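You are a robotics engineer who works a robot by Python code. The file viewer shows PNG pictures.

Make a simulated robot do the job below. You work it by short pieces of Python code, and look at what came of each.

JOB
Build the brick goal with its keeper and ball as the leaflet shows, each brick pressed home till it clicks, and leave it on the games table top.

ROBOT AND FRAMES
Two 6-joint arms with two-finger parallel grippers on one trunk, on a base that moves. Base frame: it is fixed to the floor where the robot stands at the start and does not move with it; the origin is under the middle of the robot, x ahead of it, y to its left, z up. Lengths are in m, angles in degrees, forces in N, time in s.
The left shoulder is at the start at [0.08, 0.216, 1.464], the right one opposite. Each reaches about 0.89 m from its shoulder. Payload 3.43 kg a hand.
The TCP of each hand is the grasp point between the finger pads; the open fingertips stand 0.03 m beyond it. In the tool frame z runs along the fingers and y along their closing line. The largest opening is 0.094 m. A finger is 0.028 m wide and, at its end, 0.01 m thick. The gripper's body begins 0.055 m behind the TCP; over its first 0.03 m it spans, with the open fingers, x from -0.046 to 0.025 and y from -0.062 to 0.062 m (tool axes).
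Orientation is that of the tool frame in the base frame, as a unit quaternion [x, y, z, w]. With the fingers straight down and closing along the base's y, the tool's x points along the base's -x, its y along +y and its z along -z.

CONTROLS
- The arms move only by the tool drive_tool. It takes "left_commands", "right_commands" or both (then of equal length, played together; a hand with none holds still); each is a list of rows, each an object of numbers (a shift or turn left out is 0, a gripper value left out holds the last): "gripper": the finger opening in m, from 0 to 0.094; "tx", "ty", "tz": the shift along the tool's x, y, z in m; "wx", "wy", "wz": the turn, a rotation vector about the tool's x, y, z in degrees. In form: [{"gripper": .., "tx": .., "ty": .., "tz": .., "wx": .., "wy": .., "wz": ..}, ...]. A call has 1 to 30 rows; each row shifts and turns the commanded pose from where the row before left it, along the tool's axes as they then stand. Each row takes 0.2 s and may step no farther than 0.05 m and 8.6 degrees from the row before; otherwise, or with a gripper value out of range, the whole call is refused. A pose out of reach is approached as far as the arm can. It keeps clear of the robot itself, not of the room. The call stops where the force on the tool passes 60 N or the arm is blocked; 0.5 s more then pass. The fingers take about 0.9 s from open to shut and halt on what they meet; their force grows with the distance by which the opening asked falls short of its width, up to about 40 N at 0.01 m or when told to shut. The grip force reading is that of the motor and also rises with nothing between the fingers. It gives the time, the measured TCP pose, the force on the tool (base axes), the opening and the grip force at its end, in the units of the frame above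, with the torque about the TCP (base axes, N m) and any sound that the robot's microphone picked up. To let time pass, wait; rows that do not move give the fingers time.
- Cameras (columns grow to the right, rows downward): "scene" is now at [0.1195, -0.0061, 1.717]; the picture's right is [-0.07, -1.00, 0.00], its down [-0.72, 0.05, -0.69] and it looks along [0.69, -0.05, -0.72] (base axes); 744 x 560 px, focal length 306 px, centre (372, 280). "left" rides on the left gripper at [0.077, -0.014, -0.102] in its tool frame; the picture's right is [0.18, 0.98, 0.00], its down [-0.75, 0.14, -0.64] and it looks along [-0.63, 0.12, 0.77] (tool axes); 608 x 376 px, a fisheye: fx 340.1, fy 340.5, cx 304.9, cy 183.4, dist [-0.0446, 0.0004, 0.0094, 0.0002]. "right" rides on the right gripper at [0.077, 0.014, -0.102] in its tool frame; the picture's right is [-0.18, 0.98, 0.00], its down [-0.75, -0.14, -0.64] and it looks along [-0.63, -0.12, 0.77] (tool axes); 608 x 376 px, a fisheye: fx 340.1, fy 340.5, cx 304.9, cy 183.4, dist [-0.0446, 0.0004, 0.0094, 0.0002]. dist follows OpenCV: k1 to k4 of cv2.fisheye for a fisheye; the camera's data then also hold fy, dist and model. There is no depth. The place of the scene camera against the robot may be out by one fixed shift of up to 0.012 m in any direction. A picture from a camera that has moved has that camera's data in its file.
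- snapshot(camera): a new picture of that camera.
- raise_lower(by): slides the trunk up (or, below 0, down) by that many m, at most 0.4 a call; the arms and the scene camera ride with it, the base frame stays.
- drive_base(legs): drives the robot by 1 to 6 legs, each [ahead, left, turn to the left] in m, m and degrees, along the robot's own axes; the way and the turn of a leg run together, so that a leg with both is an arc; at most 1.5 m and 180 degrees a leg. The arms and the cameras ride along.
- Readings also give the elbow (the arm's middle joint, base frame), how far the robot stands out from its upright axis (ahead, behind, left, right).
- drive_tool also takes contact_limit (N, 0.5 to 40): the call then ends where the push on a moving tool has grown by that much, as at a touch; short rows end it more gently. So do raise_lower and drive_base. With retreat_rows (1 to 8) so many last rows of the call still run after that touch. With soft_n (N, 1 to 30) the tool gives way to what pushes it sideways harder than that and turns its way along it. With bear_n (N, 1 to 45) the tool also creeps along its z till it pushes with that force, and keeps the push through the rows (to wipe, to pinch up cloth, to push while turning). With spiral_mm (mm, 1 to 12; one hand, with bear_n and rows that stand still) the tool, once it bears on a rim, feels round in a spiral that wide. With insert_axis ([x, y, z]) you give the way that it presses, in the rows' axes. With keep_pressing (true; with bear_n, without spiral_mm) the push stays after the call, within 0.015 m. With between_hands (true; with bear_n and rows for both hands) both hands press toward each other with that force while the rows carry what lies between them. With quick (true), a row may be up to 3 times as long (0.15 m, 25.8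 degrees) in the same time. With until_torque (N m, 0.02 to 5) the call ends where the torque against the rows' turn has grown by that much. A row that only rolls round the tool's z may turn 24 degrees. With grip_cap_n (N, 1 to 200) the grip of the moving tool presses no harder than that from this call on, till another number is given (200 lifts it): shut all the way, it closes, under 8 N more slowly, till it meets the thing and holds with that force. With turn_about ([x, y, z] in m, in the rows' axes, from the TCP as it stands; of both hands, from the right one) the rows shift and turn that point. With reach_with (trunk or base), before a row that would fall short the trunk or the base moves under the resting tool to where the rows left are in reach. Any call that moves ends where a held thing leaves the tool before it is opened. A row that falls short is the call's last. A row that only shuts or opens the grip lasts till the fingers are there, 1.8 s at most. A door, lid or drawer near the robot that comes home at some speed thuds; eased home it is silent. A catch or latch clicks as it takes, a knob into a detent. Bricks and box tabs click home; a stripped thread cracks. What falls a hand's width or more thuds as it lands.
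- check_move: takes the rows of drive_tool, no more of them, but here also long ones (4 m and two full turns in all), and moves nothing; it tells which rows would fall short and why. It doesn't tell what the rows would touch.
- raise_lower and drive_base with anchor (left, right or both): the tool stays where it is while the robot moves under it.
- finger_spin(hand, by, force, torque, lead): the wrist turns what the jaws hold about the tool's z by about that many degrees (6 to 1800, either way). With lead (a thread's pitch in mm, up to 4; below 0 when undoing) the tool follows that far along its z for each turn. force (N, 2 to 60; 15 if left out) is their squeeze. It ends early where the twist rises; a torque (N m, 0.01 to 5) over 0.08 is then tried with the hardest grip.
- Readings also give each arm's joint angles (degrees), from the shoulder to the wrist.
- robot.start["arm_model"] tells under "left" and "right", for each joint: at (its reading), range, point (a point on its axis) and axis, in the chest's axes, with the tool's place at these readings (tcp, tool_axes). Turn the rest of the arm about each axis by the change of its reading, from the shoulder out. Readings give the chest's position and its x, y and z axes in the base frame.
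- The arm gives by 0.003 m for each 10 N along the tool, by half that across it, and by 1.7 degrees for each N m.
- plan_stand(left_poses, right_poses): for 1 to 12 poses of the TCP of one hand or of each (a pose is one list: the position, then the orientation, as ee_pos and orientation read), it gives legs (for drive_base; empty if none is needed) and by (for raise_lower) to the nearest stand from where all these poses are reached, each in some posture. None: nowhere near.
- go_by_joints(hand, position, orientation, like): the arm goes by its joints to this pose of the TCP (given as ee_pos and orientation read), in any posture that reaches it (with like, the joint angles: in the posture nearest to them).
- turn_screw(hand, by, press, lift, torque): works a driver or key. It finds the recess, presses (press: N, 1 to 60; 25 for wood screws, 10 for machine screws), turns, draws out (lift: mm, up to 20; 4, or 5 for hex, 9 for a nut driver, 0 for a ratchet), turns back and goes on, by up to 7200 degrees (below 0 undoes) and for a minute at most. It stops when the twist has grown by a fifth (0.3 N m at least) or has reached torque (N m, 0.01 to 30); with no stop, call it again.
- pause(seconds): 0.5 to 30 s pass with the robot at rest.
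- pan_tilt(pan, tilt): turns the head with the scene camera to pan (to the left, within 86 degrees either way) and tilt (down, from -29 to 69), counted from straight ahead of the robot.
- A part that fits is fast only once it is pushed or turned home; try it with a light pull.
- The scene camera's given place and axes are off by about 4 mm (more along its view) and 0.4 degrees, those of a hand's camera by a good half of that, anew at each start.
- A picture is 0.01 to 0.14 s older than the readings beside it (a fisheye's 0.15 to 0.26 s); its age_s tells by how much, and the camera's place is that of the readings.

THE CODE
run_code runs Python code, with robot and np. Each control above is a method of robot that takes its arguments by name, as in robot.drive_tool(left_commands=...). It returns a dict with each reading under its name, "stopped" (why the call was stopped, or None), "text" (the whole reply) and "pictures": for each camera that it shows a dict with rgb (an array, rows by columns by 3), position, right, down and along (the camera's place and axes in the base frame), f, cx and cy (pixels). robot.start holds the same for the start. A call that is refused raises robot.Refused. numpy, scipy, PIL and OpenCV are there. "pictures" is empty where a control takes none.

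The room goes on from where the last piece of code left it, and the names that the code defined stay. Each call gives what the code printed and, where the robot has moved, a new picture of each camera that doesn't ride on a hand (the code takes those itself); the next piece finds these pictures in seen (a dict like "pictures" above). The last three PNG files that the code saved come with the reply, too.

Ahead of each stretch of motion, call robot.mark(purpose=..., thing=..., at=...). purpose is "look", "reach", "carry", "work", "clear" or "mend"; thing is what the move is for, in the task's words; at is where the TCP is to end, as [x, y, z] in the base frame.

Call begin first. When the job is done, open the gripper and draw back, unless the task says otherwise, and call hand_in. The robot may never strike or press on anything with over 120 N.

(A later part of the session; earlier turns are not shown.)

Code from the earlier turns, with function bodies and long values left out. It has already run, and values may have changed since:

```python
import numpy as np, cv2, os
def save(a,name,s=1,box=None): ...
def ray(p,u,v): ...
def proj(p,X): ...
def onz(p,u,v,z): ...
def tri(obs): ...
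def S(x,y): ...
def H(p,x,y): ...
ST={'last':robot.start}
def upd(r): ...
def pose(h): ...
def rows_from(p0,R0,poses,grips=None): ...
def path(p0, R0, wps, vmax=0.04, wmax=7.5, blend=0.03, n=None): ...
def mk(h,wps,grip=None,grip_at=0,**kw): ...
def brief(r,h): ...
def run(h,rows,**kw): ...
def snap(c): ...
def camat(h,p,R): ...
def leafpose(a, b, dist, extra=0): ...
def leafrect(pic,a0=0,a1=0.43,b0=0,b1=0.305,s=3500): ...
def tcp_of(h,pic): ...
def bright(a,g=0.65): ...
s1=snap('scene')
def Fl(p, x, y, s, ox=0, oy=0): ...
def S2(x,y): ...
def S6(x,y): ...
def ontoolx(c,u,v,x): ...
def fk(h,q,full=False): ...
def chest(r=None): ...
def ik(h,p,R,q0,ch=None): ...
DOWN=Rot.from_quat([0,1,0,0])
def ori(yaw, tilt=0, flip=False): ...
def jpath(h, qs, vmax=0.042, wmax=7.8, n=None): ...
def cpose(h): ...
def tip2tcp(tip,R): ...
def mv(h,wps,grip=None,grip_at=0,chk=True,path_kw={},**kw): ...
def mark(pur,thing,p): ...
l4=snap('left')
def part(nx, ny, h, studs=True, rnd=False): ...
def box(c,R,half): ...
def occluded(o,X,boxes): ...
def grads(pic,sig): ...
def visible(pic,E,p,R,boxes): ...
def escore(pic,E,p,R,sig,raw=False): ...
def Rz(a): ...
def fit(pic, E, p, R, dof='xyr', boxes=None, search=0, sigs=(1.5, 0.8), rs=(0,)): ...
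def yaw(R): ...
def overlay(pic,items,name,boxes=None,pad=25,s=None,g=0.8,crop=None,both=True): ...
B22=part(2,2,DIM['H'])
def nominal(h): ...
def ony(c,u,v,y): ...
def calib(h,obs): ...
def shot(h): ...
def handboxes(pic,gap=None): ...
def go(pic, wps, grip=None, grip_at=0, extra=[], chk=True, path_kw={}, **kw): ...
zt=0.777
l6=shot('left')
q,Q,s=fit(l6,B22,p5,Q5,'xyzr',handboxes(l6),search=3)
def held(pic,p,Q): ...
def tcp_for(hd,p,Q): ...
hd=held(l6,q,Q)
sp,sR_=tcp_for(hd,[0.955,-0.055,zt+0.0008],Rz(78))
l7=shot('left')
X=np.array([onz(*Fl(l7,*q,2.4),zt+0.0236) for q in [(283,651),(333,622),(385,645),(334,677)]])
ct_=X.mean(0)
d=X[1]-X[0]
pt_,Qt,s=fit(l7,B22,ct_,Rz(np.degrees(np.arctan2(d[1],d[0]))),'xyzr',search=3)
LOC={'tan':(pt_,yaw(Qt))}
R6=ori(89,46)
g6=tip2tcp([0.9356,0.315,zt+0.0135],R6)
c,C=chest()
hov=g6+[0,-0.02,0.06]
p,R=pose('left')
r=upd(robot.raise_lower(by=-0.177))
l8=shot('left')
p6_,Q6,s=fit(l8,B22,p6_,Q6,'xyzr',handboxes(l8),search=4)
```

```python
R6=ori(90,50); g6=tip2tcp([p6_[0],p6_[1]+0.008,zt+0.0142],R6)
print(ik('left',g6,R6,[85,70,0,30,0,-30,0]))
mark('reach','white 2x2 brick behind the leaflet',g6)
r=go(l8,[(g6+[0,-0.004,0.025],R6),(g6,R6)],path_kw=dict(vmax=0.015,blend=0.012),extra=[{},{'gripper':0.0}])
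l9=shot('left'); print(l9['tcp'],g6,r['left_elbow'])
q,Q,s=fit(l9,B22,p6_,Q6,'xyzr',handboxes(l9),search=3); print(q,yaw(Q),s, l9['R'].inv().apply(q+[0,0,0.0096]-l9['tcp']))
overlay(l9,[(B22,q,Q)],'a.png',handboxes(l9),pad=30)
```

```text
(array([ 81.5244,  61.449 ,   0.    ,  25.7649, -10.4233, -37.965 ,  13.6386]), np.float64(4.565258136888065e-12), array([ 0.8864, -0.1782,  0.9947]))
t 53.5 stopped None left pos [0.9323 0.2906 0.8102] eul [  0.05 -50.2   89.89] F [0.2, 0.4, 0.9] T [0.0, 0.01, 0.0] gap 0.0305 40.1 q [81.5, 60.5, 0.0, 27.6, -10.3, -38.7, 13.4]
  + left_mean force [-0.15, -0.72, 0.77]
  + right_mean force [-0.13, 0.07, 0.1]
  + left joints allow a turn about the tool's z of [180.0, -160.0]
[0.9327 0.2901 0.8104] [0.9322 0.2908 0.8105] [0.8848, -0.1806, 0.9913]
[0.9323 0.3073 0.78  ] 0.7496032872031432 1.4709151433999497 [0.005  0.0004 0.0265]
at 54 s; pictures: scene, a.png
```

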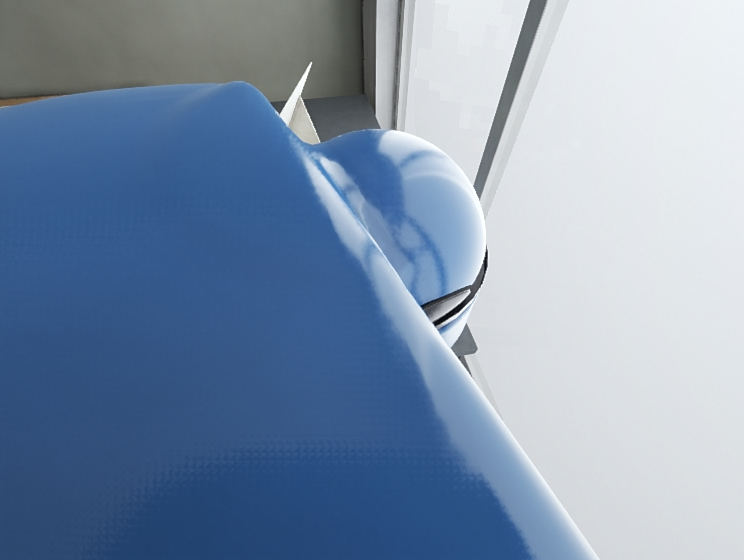

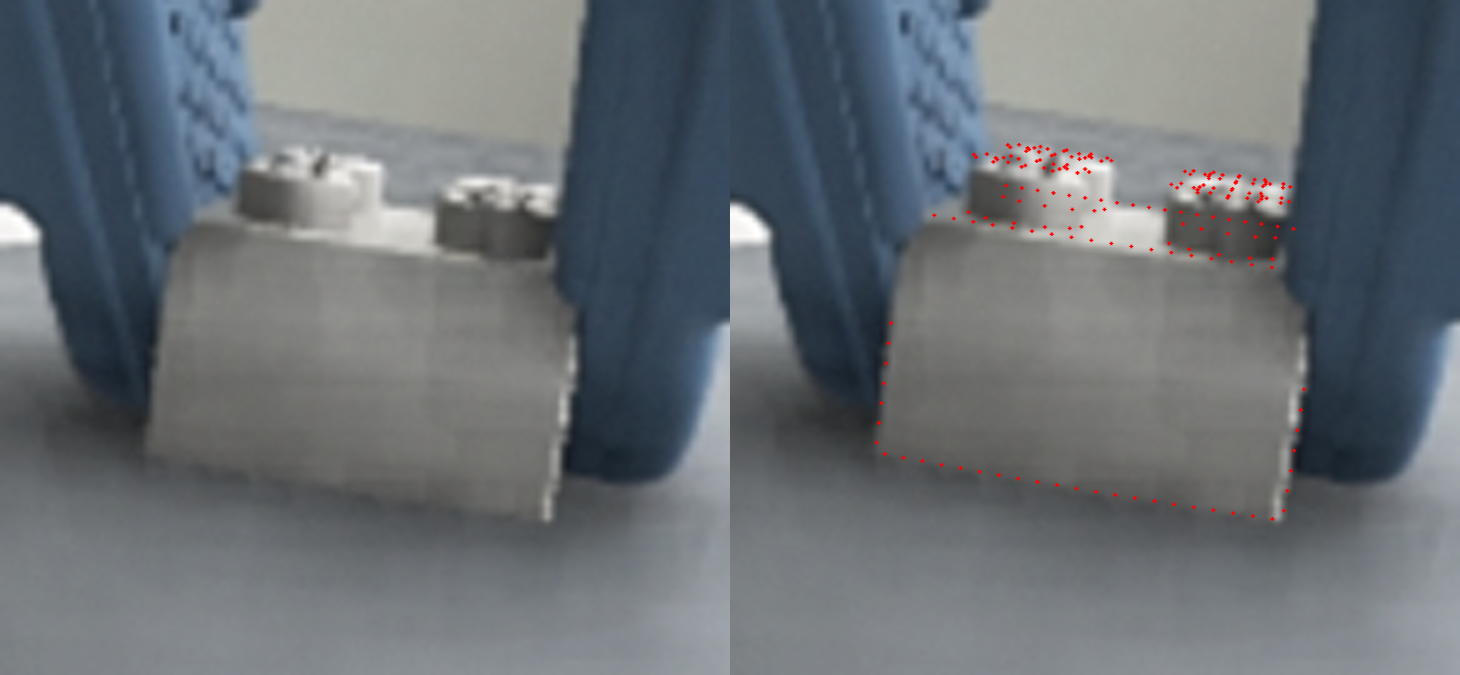

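```python
q,Q,s=fit(l9,B22,q,Q,'xyzra',handboxes(l9)); print(q,Q.as_euler('xyz',degrees=True),s)
hd=held(l9,q,Q)
sp,sR_=tcp_for(hd,[1.03,-0.012,zt],Rz(-12)); print(sp,(sR_*DOWN.inv()).as_euler('xyz',degrees=True))
c,C=chest()
print(ik('left',sp,sR_,[80,20,0,100,0,-60,0],(np.array([c[0],c[1],1.31]),C)))
```

```text
[0.9321 0.3099 0.7797] [1.5204 0.0003 1.3068] 1.4400550824772074
[ 1.0263 -0.0306  0.8083] [  0.0769 -48.7906  76.5637]
(array([ 65.0098,   1.1385,   0.    ,  94.5885, -11.6551, -48.1001,  15.4311]), np.float64(6.577544395191481e-13), array([ 0.8563, -0.4707,  0.9485]))
at 54 s; pictures: none, as the robot has not moved
```

```python
sR_=ori(78,49.5); sp=np.array([1.0263,-0.0306,0.8085])
mark('carry','white 2x2 brick',sp)
r=upd(robot.raise_lower(by=0.177)); brief(r,'left')
r=mv('left',[(sp+[0,0.05,0.10],sR_),(sp+[0,0,0.014],sR_)])
r=mv('left',[(sp+[0,0,-0.004],sR_)],path_kw=dict(vmax=0.004),contact_limit=3)
l10=shot('left'); save(l10['rgb'][::-1,::-1].copy(),'l.png',2)
```

```text
t 56.2 stopped None left pos [0.9321 0.2898 0.9848] eul [  0.17 -50.12  89.83] F [-1.0, 0.6, -0.5] T [0.03, -0.03, -0.02] gap 0.0305 39.3 q [81.5, 60.4, 0.0, 28.4, -10.2, -39.5, 13.2]
t 59.3 stopped None left pos [ 1.0271 -0.0338  0.8268] eul [ -0.23 -49.65  78.12] F [-0.6, 0.5, -0.4] T [-0.01, -0.04, -0.03] gap 0.0305 39.7 q [64.1, 0.6, 0.0, 98.3, -13.3, -50.9, 17.6]
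  + left joints allow a turn about the tool's z of [190.0, -150.0]
t 61.2 stopped stopped in row 7 (left hand): the force on the tool changed by as much as was asked; the commanded pose now lies on the row's line, as far along as the tool got left pos [ 1.0249 -0.0273  0.8096] eul [ -0.29 -49.62  78.24] F [0.4, 0.4, 0.9] T [0.04, 0.04, 0.02] gap 0.0305 40.2 q [64.8, 1.1, 0.0, 95.0, -13.3, -47.9, 17.6]
  + left joints allow a turn about the tool's z of [190.0, -150.0]
  + stopped in row 7 (left hand) the force on the tool changed by as much as was asked; the commanded pose now lies on the row's line, as far along as the tool got
at 61 s; pictures: scene, l.png
```

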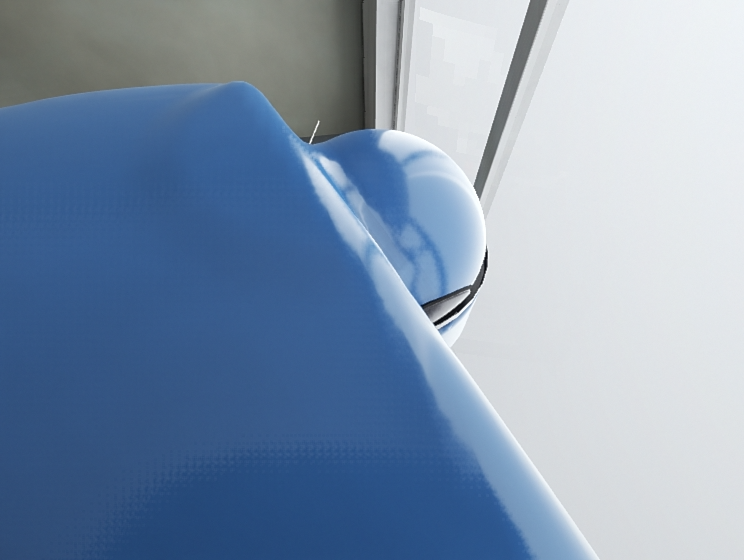

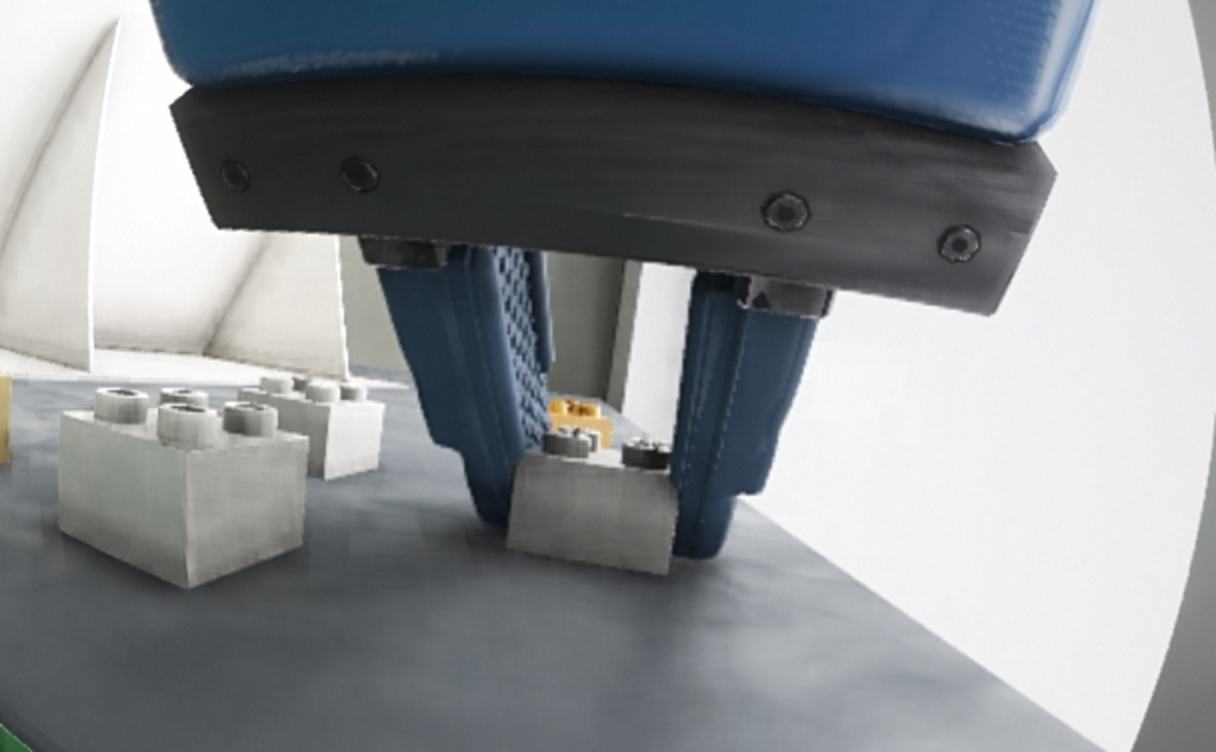

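```python
LOC['w6']=(np.array([1.029,-0.009,zt]),78)
py,Qy,s=fit(l4,B22,[1.02,0.121,0.78],Rz(40),'xyr',search=7,rs=(-10,-5,0,5,10)); print(py,yaw(Qy),s)
Ry=ori(yaw(Qy),26); uy=Qy.apply([1,0,0]); gy=tip2tcp(np.r_[py[:2],zt+0.010]+0.007*uy,Ry)
print(ik('left',gy,Ry,[75,40,0,50,0,-50,-30]))
p,R=pose('left')
mark('clear','white 2x2 brick',p+[0,0,0.06])
r=run('left',[{'gripper':0.056}])
hov=gy+[0,0,0.055]-0.012*uy
mark('reach','yellow-orange 2x2 brick',hov)
r=mv('left',[(p+[0,0,0.065],R),(hov,Ry)])
l11=shot('left')
py,Qy,s=fit(l11,B22,np.r_[py[:2],zt],Qy,'xyzr',handboxes(l11),search=7,rs=(-5,0,5)); print(py,yaw(Qy),s)
overlay(l11,[(B22,py,Qy)],'a.png',handboxes(l11),pad=40)
```

```text
[1.0225 0.1248 0.78  ] 31.666930172900905 1.8624597474403002
(array([ 79.826 ,  45.8557,   0.    ,  35.6971,  21.144 , -65.1047, -54.4854]), np.float64(6.193805331900678e-13), array([ 0.8869, -0.2295,  1.0816]))
t 61.9 stopped None left pos [ 1.0257 -0.028   0.8106] eul [  0.58 -49.74  77.57] F [-0.1, 0.5, 0.6] T [0.01, 0.0, -0.03] gap 0.0553 0.1 q [64.6, 1.2, 0.0, 95.0, -13.9, -48.1, 17.7]
  + left_mean force [-0.49, -0.06, 0.72]
  + right_mean force [-0.02, -0.26, -0.13]
  + left joints allow a turn about the tool's z of [190.0, -150.0]
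t 65.1 stopped None left pos [1.0055 0.115  0.8665] eul [ -0.36 -25.84  31.63] F [-0.2, -0.1, 0.5] T [0.04, 0.03, 0.0] gap 0.0556 0.1 q [80.9, 41.2, 0.0, 54.0, 20.0, -78.8, -50.6]
  + left joints allow a turn about the tool's z of [120.0, -220.0]
[1.0247 0.1252 0.774 ] 30.950457754837345 2.16792622263775
at 65 s; pictures: scene, a.png
```

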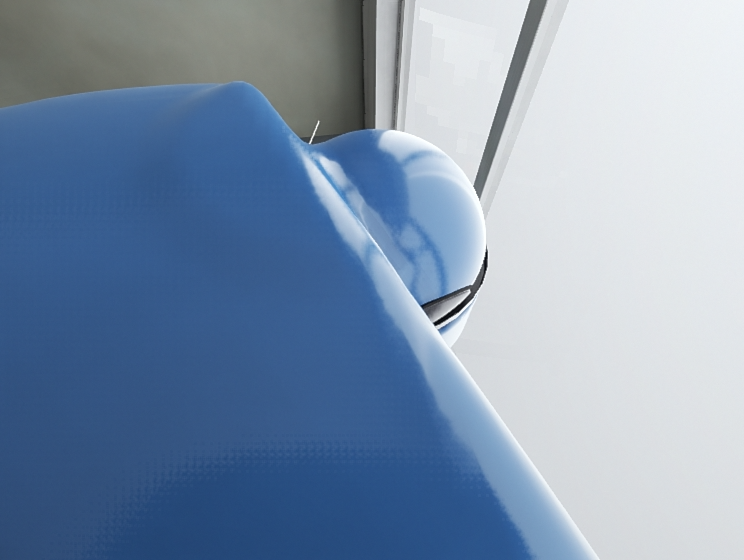

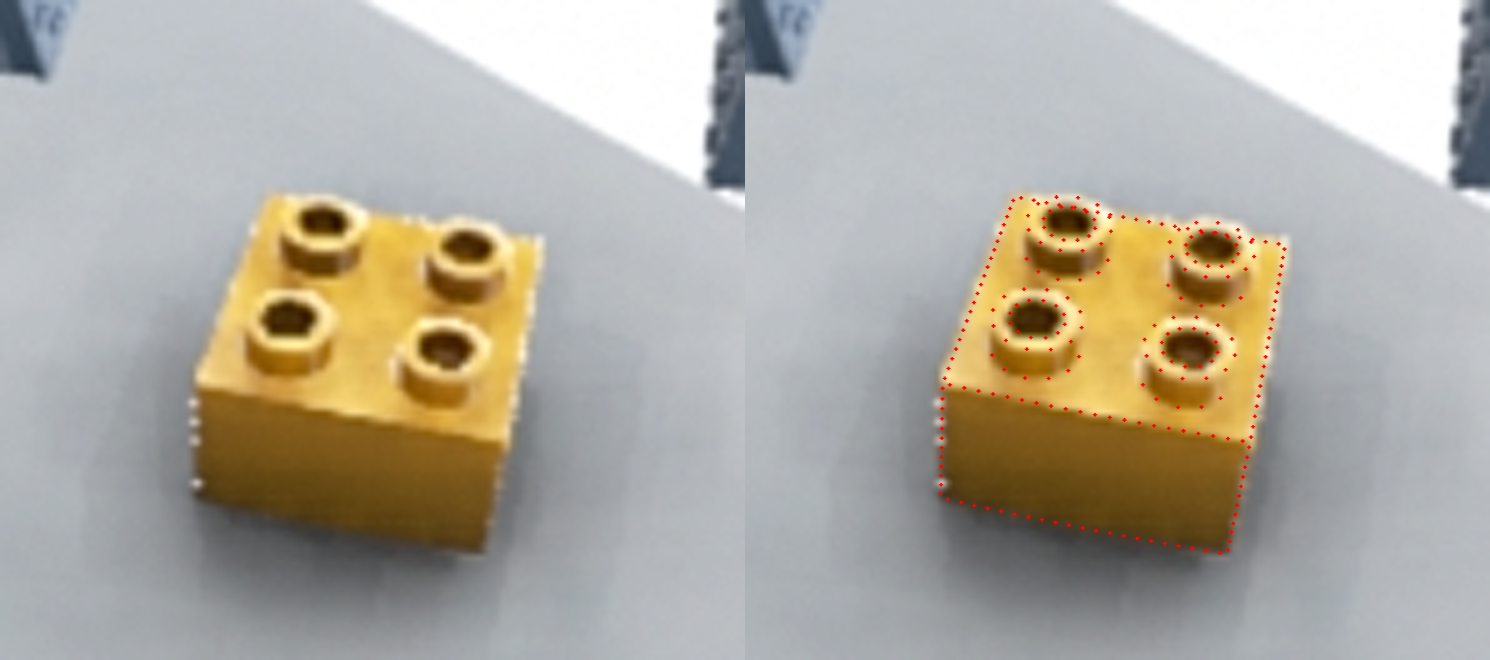

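```python
Ry=ori(yaw(Qy),26); uy=Qy.apply([1,0,0]); gy=tip2tcp(np.r_[py[:2],0.776+0.010]+0.006*uy,Ry)
mark('reach','yellow-orange 2x2 brick',gy)
r=go(l11,[(gy,Ry)],path_kw=dict(vmax=0.018),extra=[{},{'gripper':0.0}])
assert 0.028<r['left_finger_gap']<0.033
l12=shot('left'); q,Q,s=fit(l12,B22,py,Qy,'xyzr',handboxes(l12),search=3); print(q,yaw(Q),s)
hd=held(l12,q,Q); sp,sR_=tcp_for(hd,[0.80,-0.04,zt],Rz(78))
mark('carry','yellow-orange 2x2 brick',sp)
r=go(l12,[(l12['tcp']+[-0.01,-0.01,0.075],Ry),(sp+[0.01,0.01,0.075],sR_),(sp+[0,0,0.014],sR_)])
r=mv('left',[(sp+[0,0,-0.005],sR_)],path_kw=dict(vmax=0.0045),contact_limit=3)
l13=shot('left'); save(l13['rgb'][::-1,::-1].copy(),'l.png',2)
LOC['yel']=(np.array([0.80,-0.04,zt]),78)
```

```text
t 67.7 stopped None left pos [1.0193 0.1235 0.8136] eul [ -0.16 -26.1   30.99] F [-0.3, 0.0, -0.4] T [-0.01, 0.0, -0.01] gap 0.0305 40.2 q [79.9, 46.5, 0.0, 34.6, 21.6, -64.9, -55.5]
  + left_mean force [0.13, 0.0, -0.08]
  + right_mean force [-0.14, 0.13, -0.01]
  + left joints allow a turn about the tool's z of [110.0, -220.0]
[1.0241 0.1264 0.7772] 31.26808046300641 2.0427963384445524
t 70.3 stopped None left pos [ 0.7961 -0.0489  0.8265] eul [  0.01 -26.29  77.83] F [0.7, -0.3, -0.2] T [-0.04, 0.01, 0.01] gap 0.0305 39.7 q [99.0, 4.2, 0.0, 103.7, 9.4, -83.3, -20.4]
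  + left joints allow a turn about the tool's z of [150.0, -190.0]
t 72.0 stopped stopped in row 5 (left hand): the force on the tool changed by as much as was asked; the commanded pose now lies on the row's line, as far along as the tool got left pos [ 0.8019 -0.0435  0.8125] eul [ -0.03 -25.8   77.77] F [0.4, 0.0, 0.0] T [0.03, 0.04, 0.02] gap 0.0305 41.0 q [98.1, 4.9, 0.0, 100.5, 8.9, -81.3, -20.0]
  + left joints allow a turn about the tool's z of [150.0, -190.0]
  + stopped in row 5 (left hand) the force on the tool changed by as much as was asked; the commanded pose now lies on the row's line, as far along as the tool got
at 72 s; pictures: scene, l.png
```

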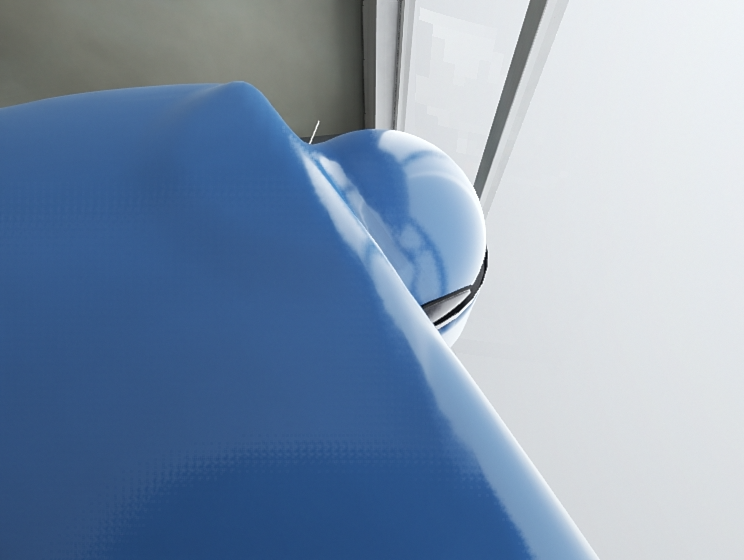

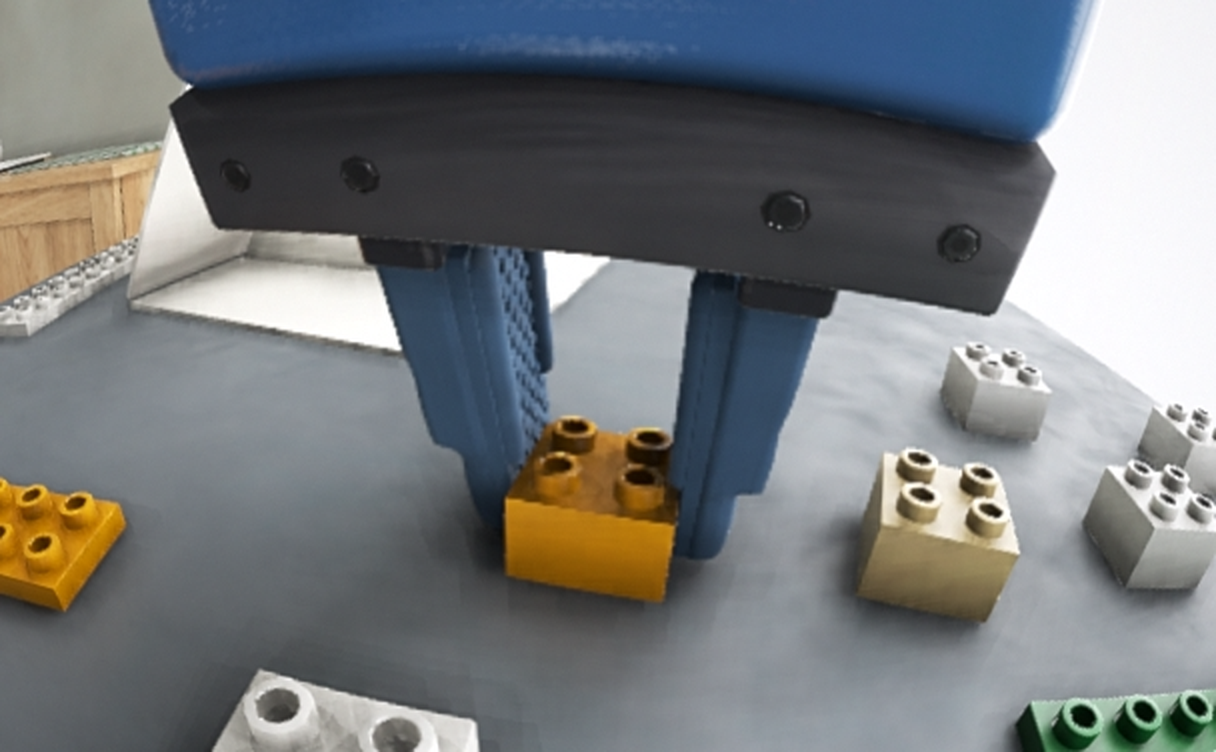

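```python
p,R=l13['tcp'],l13['R']; c,C=chest()
mark('clear','yellow-orange 2x2 brick',[0.85,-0.12,0.90])
r=run('left',[{'gripper':0.054}])
psL=path(p,R,[(p+[0,0,0.06],R),(np.array([0.86,-0.12,0.90]),ori(86,15))])
rowsL=rows_from(p,R,psL)
rowsR=mk('right',[([c[0]+0.215,c[1]-0.225,c[2]-0.475],ori(-110))],n=len(psL),grip=0.045)
t=robot.check_move(left_commands=rowsL,right_commands=rowsR)['text']; print(t); assert 'every row' in t
r=upd(robot.drive_tool(left_commands=rowsL,right_commands=rowsR)); brief(r,'left'); brief(r,'right'); print(r['stands out'])
mark('reach','window brick',[0.86,-0.43,0.89])
r=upd(robot.raise_lower(by=0.05)); print(r['chest position'],r['right_ee_pos'],r['right_elbow'],r['robot x, y, heading'])
r4=snap('right'); save(bright(r4['rgb'][::-1,::-1].copy(),0.9),'r.png',1.5)
```

```text
t 72.7 stopped None left pos [ 0.8019 -0.0436  0.8121] eul [ -0.13 -25.73  77.79] F [-0.6, 0.0, 0.7] T [-0.01, 0.0, 0.01] gap 0.0533 0.0 q [98.1, 4.9, 0.0, 100.5, 8.9, -81.2, -20.0]
  + left_mean force [0.03, -0.04, -0.03]
  + right_mean force [-0.16, 0.23, 0.12]
  + left joints allow a turn about the tool's z of [150.0, -190.0]
every row is in reach
t 74.2 stopped None left pos [ 0.8602 -0.1217  0.901 ] eul [  0.29 -15.2   85.95] F [-0.8, -0.2, -0.4] T [0.01, 0.01, -0.02] gap 0.0533 0.1 q [86.4, 2.9, 0.0, 122.2, -0.1, -110.0, -0.6]
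  + left joints allow a turn about the tool's z of [170.0, -170.0]
  + right joints allow a turn about the tool's z of [60.0, -270.0]
t 74.2 stopped None right pos [ 0.9726 -0.9542  0.8335] eul [  -0.16   -0.03 -109.95] F [-0.2, -0.2, -0.6] T [0.0, 0.02, 0.02] gap 0.0448 0.1 q [5.2, -35.4, 0.0, 140.5, 0.1, -105.4, 105.0]
  + left joints allow a turn about the tool's z of [170.0, -170.0]
  + right joints allow a turn about the tool's z of [60.0, -270.0]
[0.305, 0.375, 0.635, 0.342]
[0.7588, -0.7249, 1.3561] [0.9745, -0.9526, 0.8819] [0.6586, -0.9286, 1.0409] [0.7569, -0.7234, 0.0]
at 75 s; pictures: scene, r.png
```

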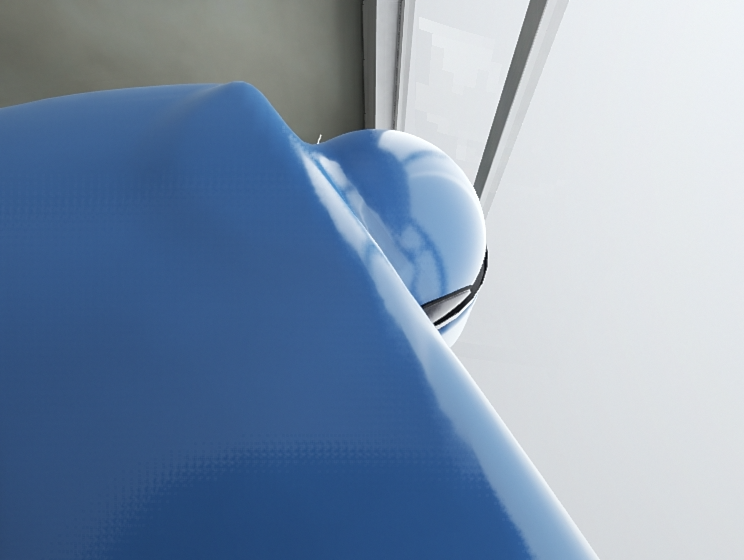

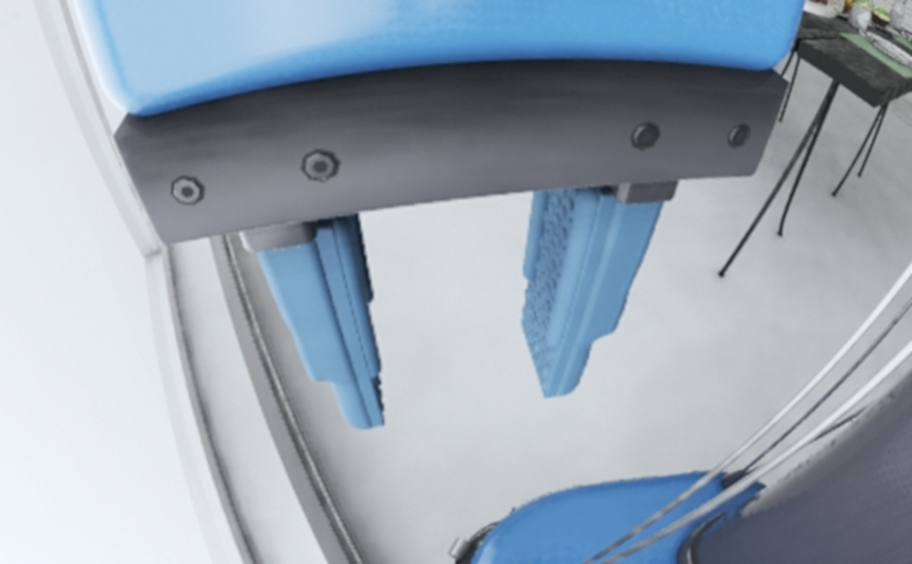

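```python
print(r['stands out'], r['trunk travel left (down, up)'])
# window frame / sill lines triangulated between the two right-camera pictures and the first scene picture
for nm,qa,qs in [('skirt',(358,560),(600,343.5)),('sill front',(322,560),(600,310)),('sill back',(245,560),(600,297)),('glass',(215,560),(600,289))]:
    o1,d1=ray(*Fl(r4,*qa,1.5)); o2,d2=ray(s1,*qs)
    A=np.array([[d1[0],-d2[0]],[d1[2],-d2[2]]]); t=np.linalg.solve(A,(o2-o1)[[0,2]]); print(nm,o1+t[0]*d1)
```

```text
[0.305, 0.375, 0.635, 0.342] [-0.689, 0.151]
skirt [ 1.0909 -1.1066 -0.0067]
sill front [ 1.1059 -1.049   0.3415]
sill back [ 1.2063 -1.0928  0.3323]
glass [ 1.2343 -1.0949  0.3726]
at 75 s; pictures: none, as the robot has not moved
```

```python
def base_now():
    r=ST['last']; b=np.array(r['robot x, y, heading'],float); c=np.array(r['chest position']); return np.r_[(b[:2]+c[:2])/2,b[2]]
def leg_to(x,y,hd):
    b=base_now(); d=Rz(-b[2]).apply([x-b[0],y-b[1],0]); return [float(d[0]),float(d[1]),float(hd-b[2])]
mark('reach','window brick',[0.84,-0.43,0.885])
r=upd(robot.drive_base(legs=[[-0.045,-0.045,0],[0,0,120]])); print(r['stopped'],base_now())
lg=leg_to(0.752,-0.73,base_now()[2]); print(lg)
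r=upd(robot.drive_base(legs=[lg])); print(r['stopped'],base_now(),r['right_ee_pos'],r['left_ee_pos'])
r=upd(robot.pan_tilt(pan=-22,tilt=55))
s2=snap('scene'); r5=shot('right'); save(bright(r5['rgb'][::-1,::-1].copy(),0.9),'r.png',2.2)
```

```text
None [  0.716   -0.7689 119.    ]
[0.016569560278854294, -0.050345403684600755, 0.0]
None [  0.751   -0.7284 118.7   ] [0.8459, -0.4319, 0.8812] [0.1709, -0.9298, 0.9534]
at 85 s; pictures: scene, r.png
```

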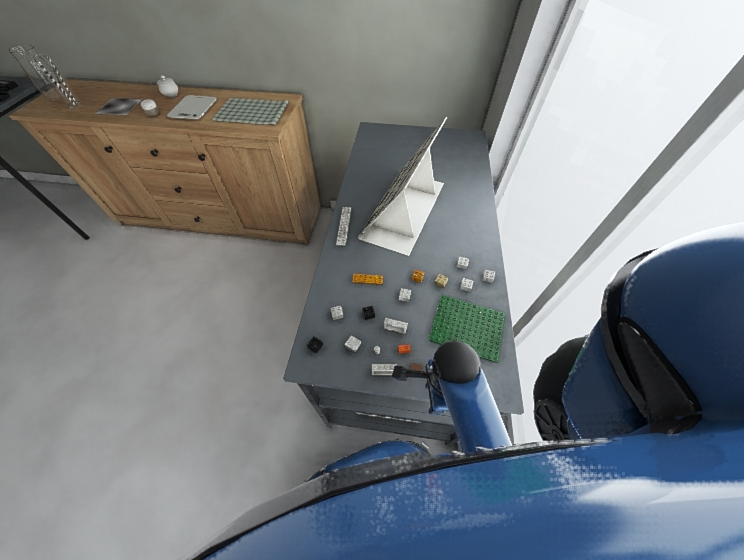

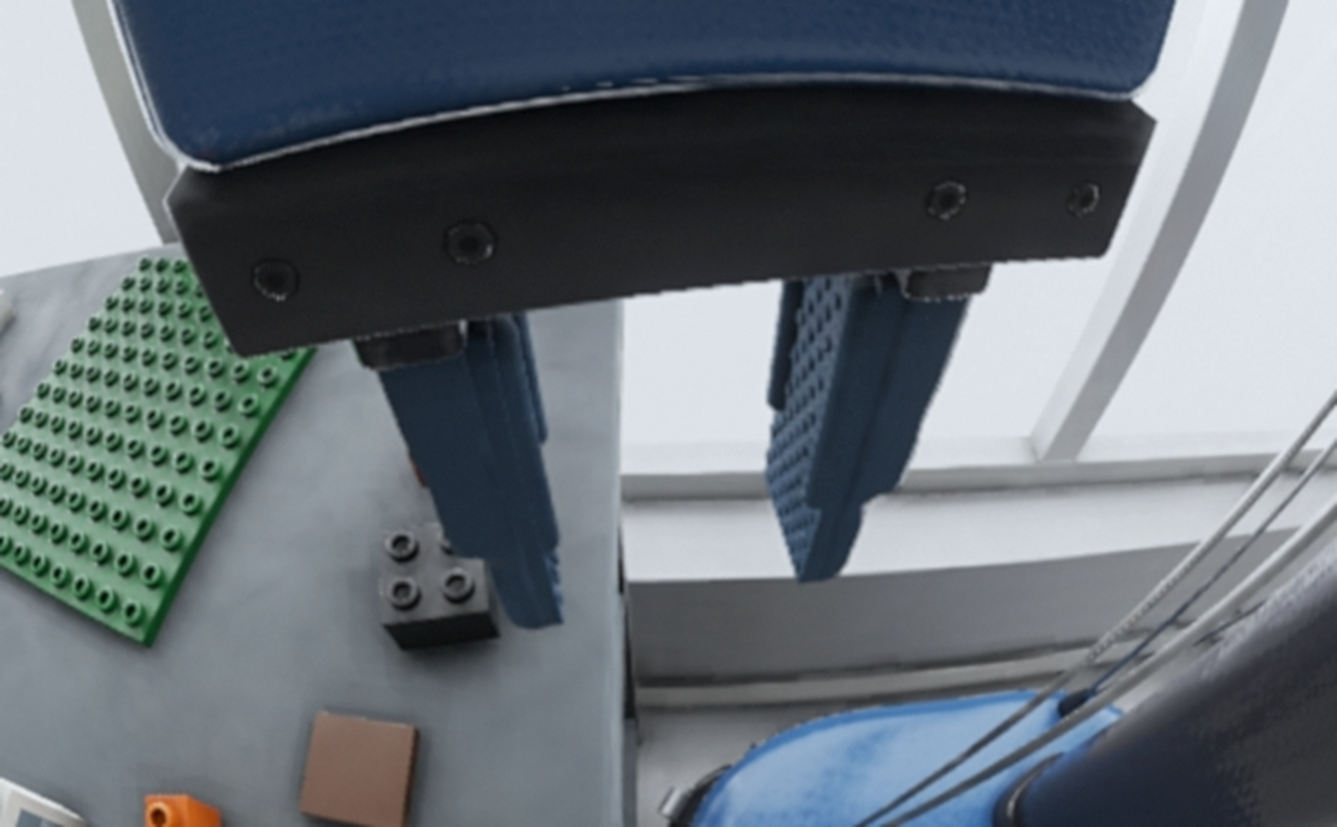

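```python
save(bright(s2['rgb'],0.85),'sc.png',6,(290,240,530,400))
cn=onz(*Fl(r5,146,641,2.2),zt+0.005); cf=onz(*Fl(r5,143,257,2.2),zt+0.005); e1=onz(*Fl(r5,305,350,2.2),zt+0.005); print(cn,cf,e1)
ya=np.degrees(np.arctan2(*(e1-cn)[1::-1])); print(ya)
GP=part(12,10,0.0064)
pc=np.r_[cn[:2],zt]+Rz(ya).apply([0.096,0.08,0])
Est=GP[GP[:,12]>=3]
pP,QP,s=fit(r5,Est,pc,Rz(ya),'xyzr',handboxes(r5),search=4,rs=(-2,-1,0,1,2)); print(pP,yaw(QP),s)
pP,QP,s=fit(r5,Est,pP,QP,'xyzrab',handboxes(r5)); print(pP,QP.as_euler('xyz',degrees=True),s)
overlay(r5,[(GP,pP,QP)],'a.png',handboxes(r5),pad=6,s=5)
```

```text
[ 0.8452 -0.2557  0.782 ] [ 1.0685 -0.1402  0.782 ] [ 0.9807 -0.2854  0.782 ]
-12.366293169095568
[ 0.9549 -0.1986  0.7761] -13.280256571231938 1.810923934433152
[ 0.9545 -0.1989  0.7764] [ -0.1571  -0.0251 -13.1602] 1.8123311795977108
at 85 s; pictures: sc.png, a.png
```

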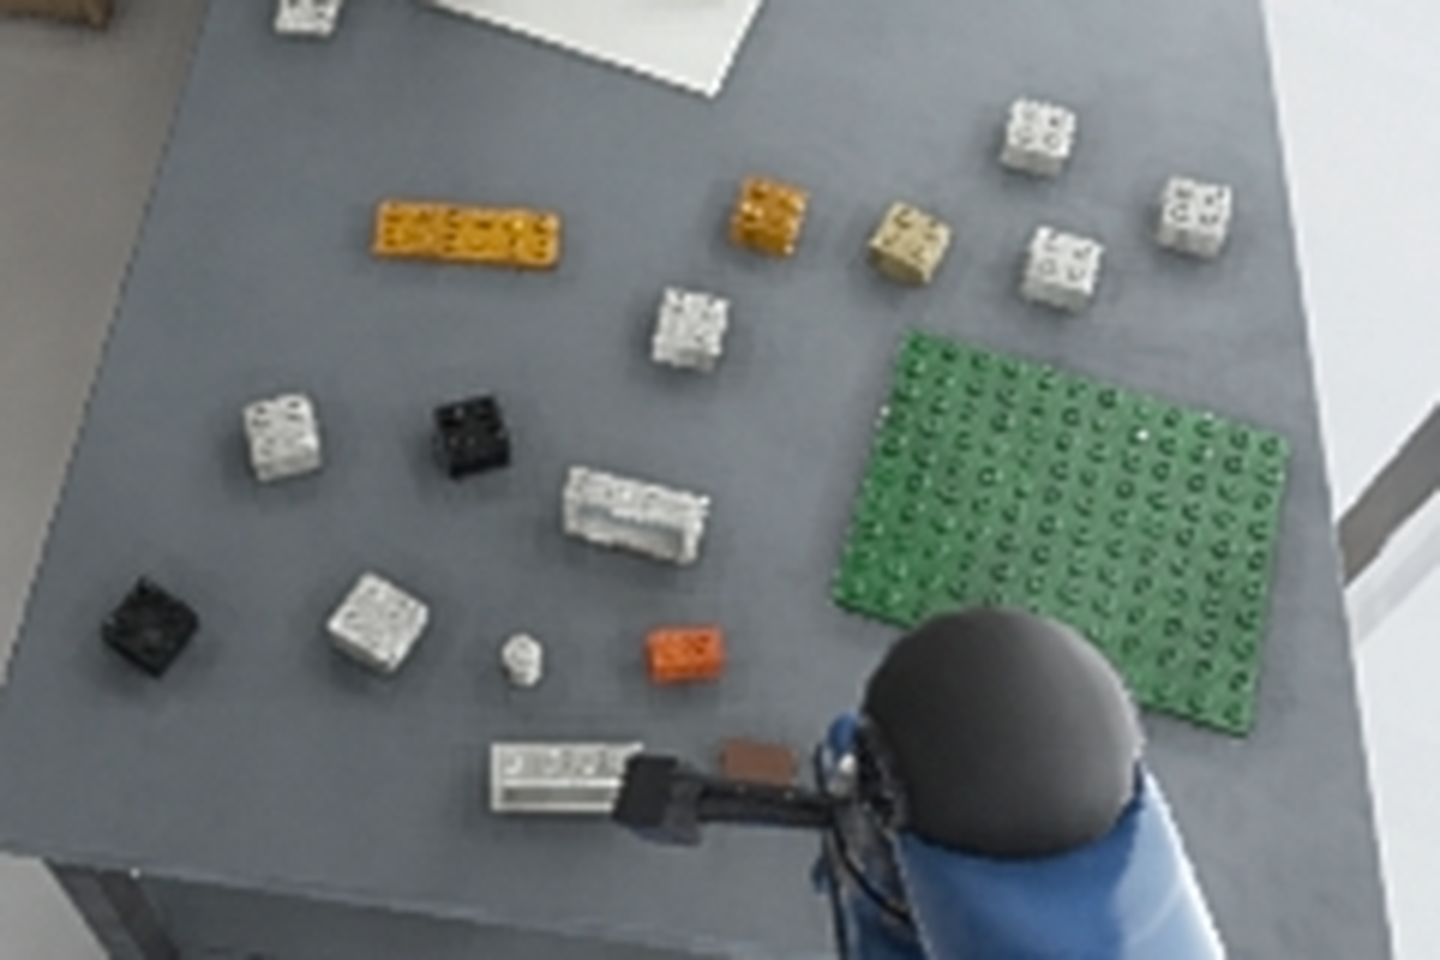

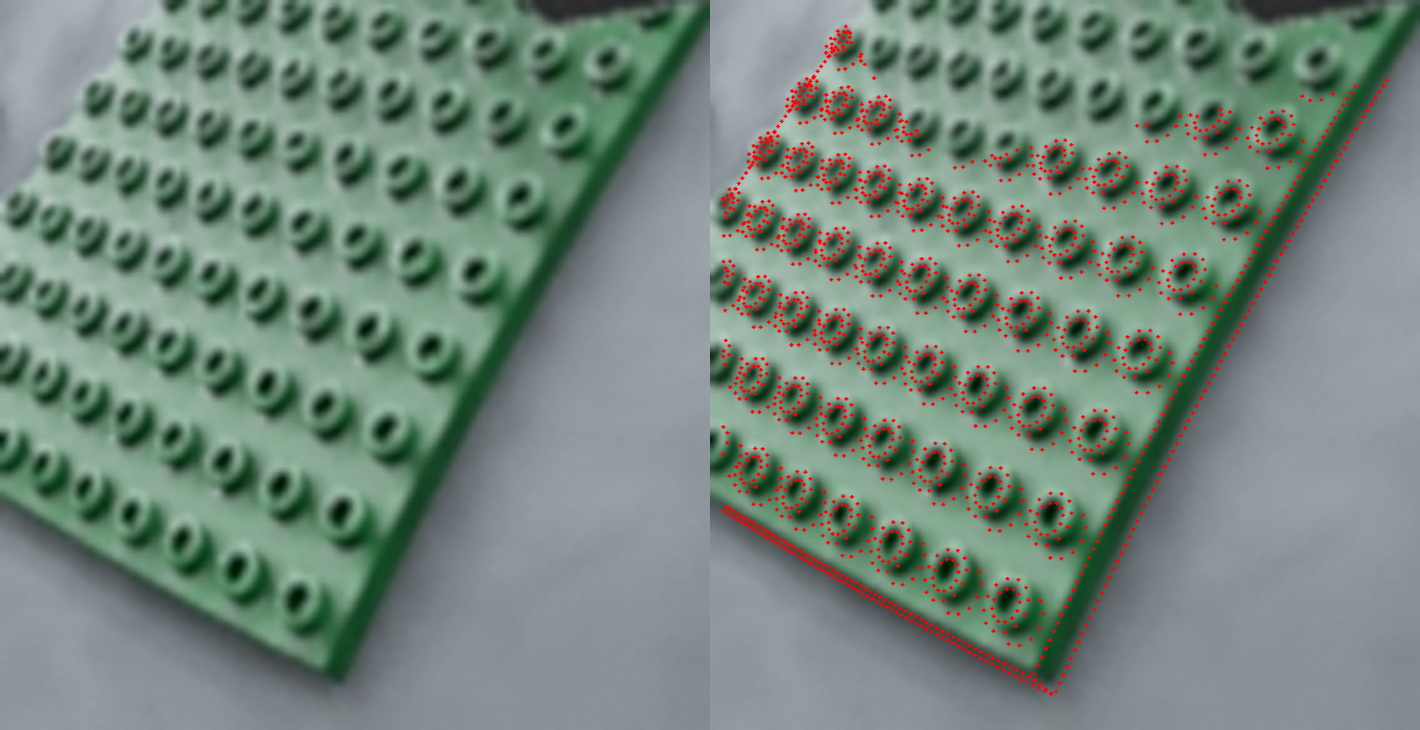

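```python
GP=part(12,10,0.004); GP[:,2]-=0.004; Est=GP[GP[:,12]>=3]
PL=[pP+[0,0,0.0064],Rz(yaw(QP))]
def S7(x,y): return (s2,290+(x+.5)/6-.5,240+(y+.5)/6-.5)
pc=np.array([onz(*S7(*q),0.782) for q in [(912,329),(1292,437),(1249,735),(833,597)]]); dS=PL[0]-pc.mean(0); dS[2]=0; print(dS, np.linalg.norm(pc-np.roll(pc,1,0),axis=1))
s2c=dict(s2); s2c['position']=np.array(s2['position'])+dS
WIN=part(4,1,0.0384); B12=part(2,1,0.0192); P26=part(6,2,0.0064); P212=part(12,2,0.0064); TILE=part(2,2,0.0064,studs=False); BALL=part(1,1,0.0192,rnd=True)
MOD=dict(win1=WIN,win2=WIN,or1=B12,or2=B12,p6=P26,bar=P212,tile=TILE,ball=BALL)
init=dict(w1=(1040,127,0),w6=(1197,205,-12),w5=(1064,256,-12),tan=(911,235,-25),yel=(770,207,-12),w2=(691,318,-5),w4=(281,428,25),bk2=(472,428,22),bk3=(148,620,-32),w3=(378,615,-32),or2=(685,647,15),win1=(638,489,-5),win2=(567,760,8),p6=(467,231,5),ball=(522,652,0),tile=(757,760,5))
its=[]
for k,(x,y,a) in init.items():
    E=MOD.get(k,B22); h=E[E[:,12]==0][0,2]
    X=onz(s2c,*S7(x,y)[1:],zt+h+0.002); X[2]=zt+0.001
    q,Q,s=fit(s2c,E[E[:,12]<3],X,Rz(a),'xyr',search=2,rs=(-12,-6,0,6,12),sigs=(0.7,)); print(k,q,round(yaw(Q),1),round(s,2),LOC.get(k))
    its.append((E[E[:,12]<3][::2],q,Q))
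    if k not in LOC: LOC[k]=(q,yaw(Q))
overlay(s2c,its,'a.png',s=7,both=False,pad=10)
q,Q,s=fit(r5,B22,np.r_[onz(*Fl(r5,430,565,2.2),zt+0.0236)[:2],zt],Rz(10),'xyzr',handboxes(r5),search=3,rs=(-10,-5,0,5,10)); print('bk1',q,yaw(Q),s); LOC['bk1']=(q,yaw(Q))
q,Q,s=fit(r5,TILE,np.r_[onz(*Fl(r5,358,769,2.2),zt+0.0064)[:2],zt],Rz(5),'xyzr',handboxes(r5),search=3,rs=(-10,-5,0,5,10)); print('tile',q,yaw(Q),s); LOC['tile']=(q,yaw(Q))
overlay(r5,[(TILE,q,Q),(B22,LOC['bk1'][0],Rz(LOC['bk1'][1]))],'b.png',handboxes(r5),pad=10)
```

```text
[-0.0014 -0.0095  0.    ] [0.1615 0.1941 0.1649 0.1947]
w1 [0.9483 0.034  0.778 ] -12.0 1.93 None
w6 [ 1.0299 -0.0111  0.778 ] -12.5 1.79 (array([ 1.029, -0.009,  0.777]), 78)
w5 [ 0.9564 -0.0548  0.778 ] -12.7 1.97 (array([ 0.955, -0.055,  0.777]), 78)
tan [ 0.8762 -0.0506  0.778 ] -26.8 1.73 (array([ 0.8767, -0.0478,  0.7774]), 65.42520328308267)
yel [ 0.8005 -0.0403  0.778 ] -18.9 1.68 (array([ 0.8  , -0.04 ,  0.777]), 78)
w2 [ 0.7631 -0.1172  0.778 ] -6.2 2.08 None
w4 [ 0.5643 -0.2042  0.778 ] 22.9 2.12 None
bk2 [ 0.659  -0.1934  0.778 ] 20.5 2.04 None
bk3 [ 0.5215 -0.3145  0.778 ] -29.3 1.79 None
w3 [ 0.6288 -0.2975  0.778 ] -28.5 2.15 None
or2 [ 0.7717 -0.2952  0.778 ] 6.9 1.68 None
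win1 [ 0.7424 -0.2322  0.778 ] -8.4 2.14 None
win2 [ 0.7204 -0.3643  0.778 ] 6.3 1.82 None
p6 [ 0.6406 -0.0681  0.778 ] 0.9 1.88 None
ball [ 0.6975 -0.3076  0.778 ] -0.4 2.2 None
tile [ 0.8053 -0.3345  0.778 ] 1.7 1.15 None
bk1 [ 0.8744 -0.3626  0.7706] 11.588507899402012 1.6190213285847244
tile [ 0.8131 -0.3439  0.7748] -3.0691845576305843 1.5686491342479032
at 85 s; pictures: a.png, b.png
```

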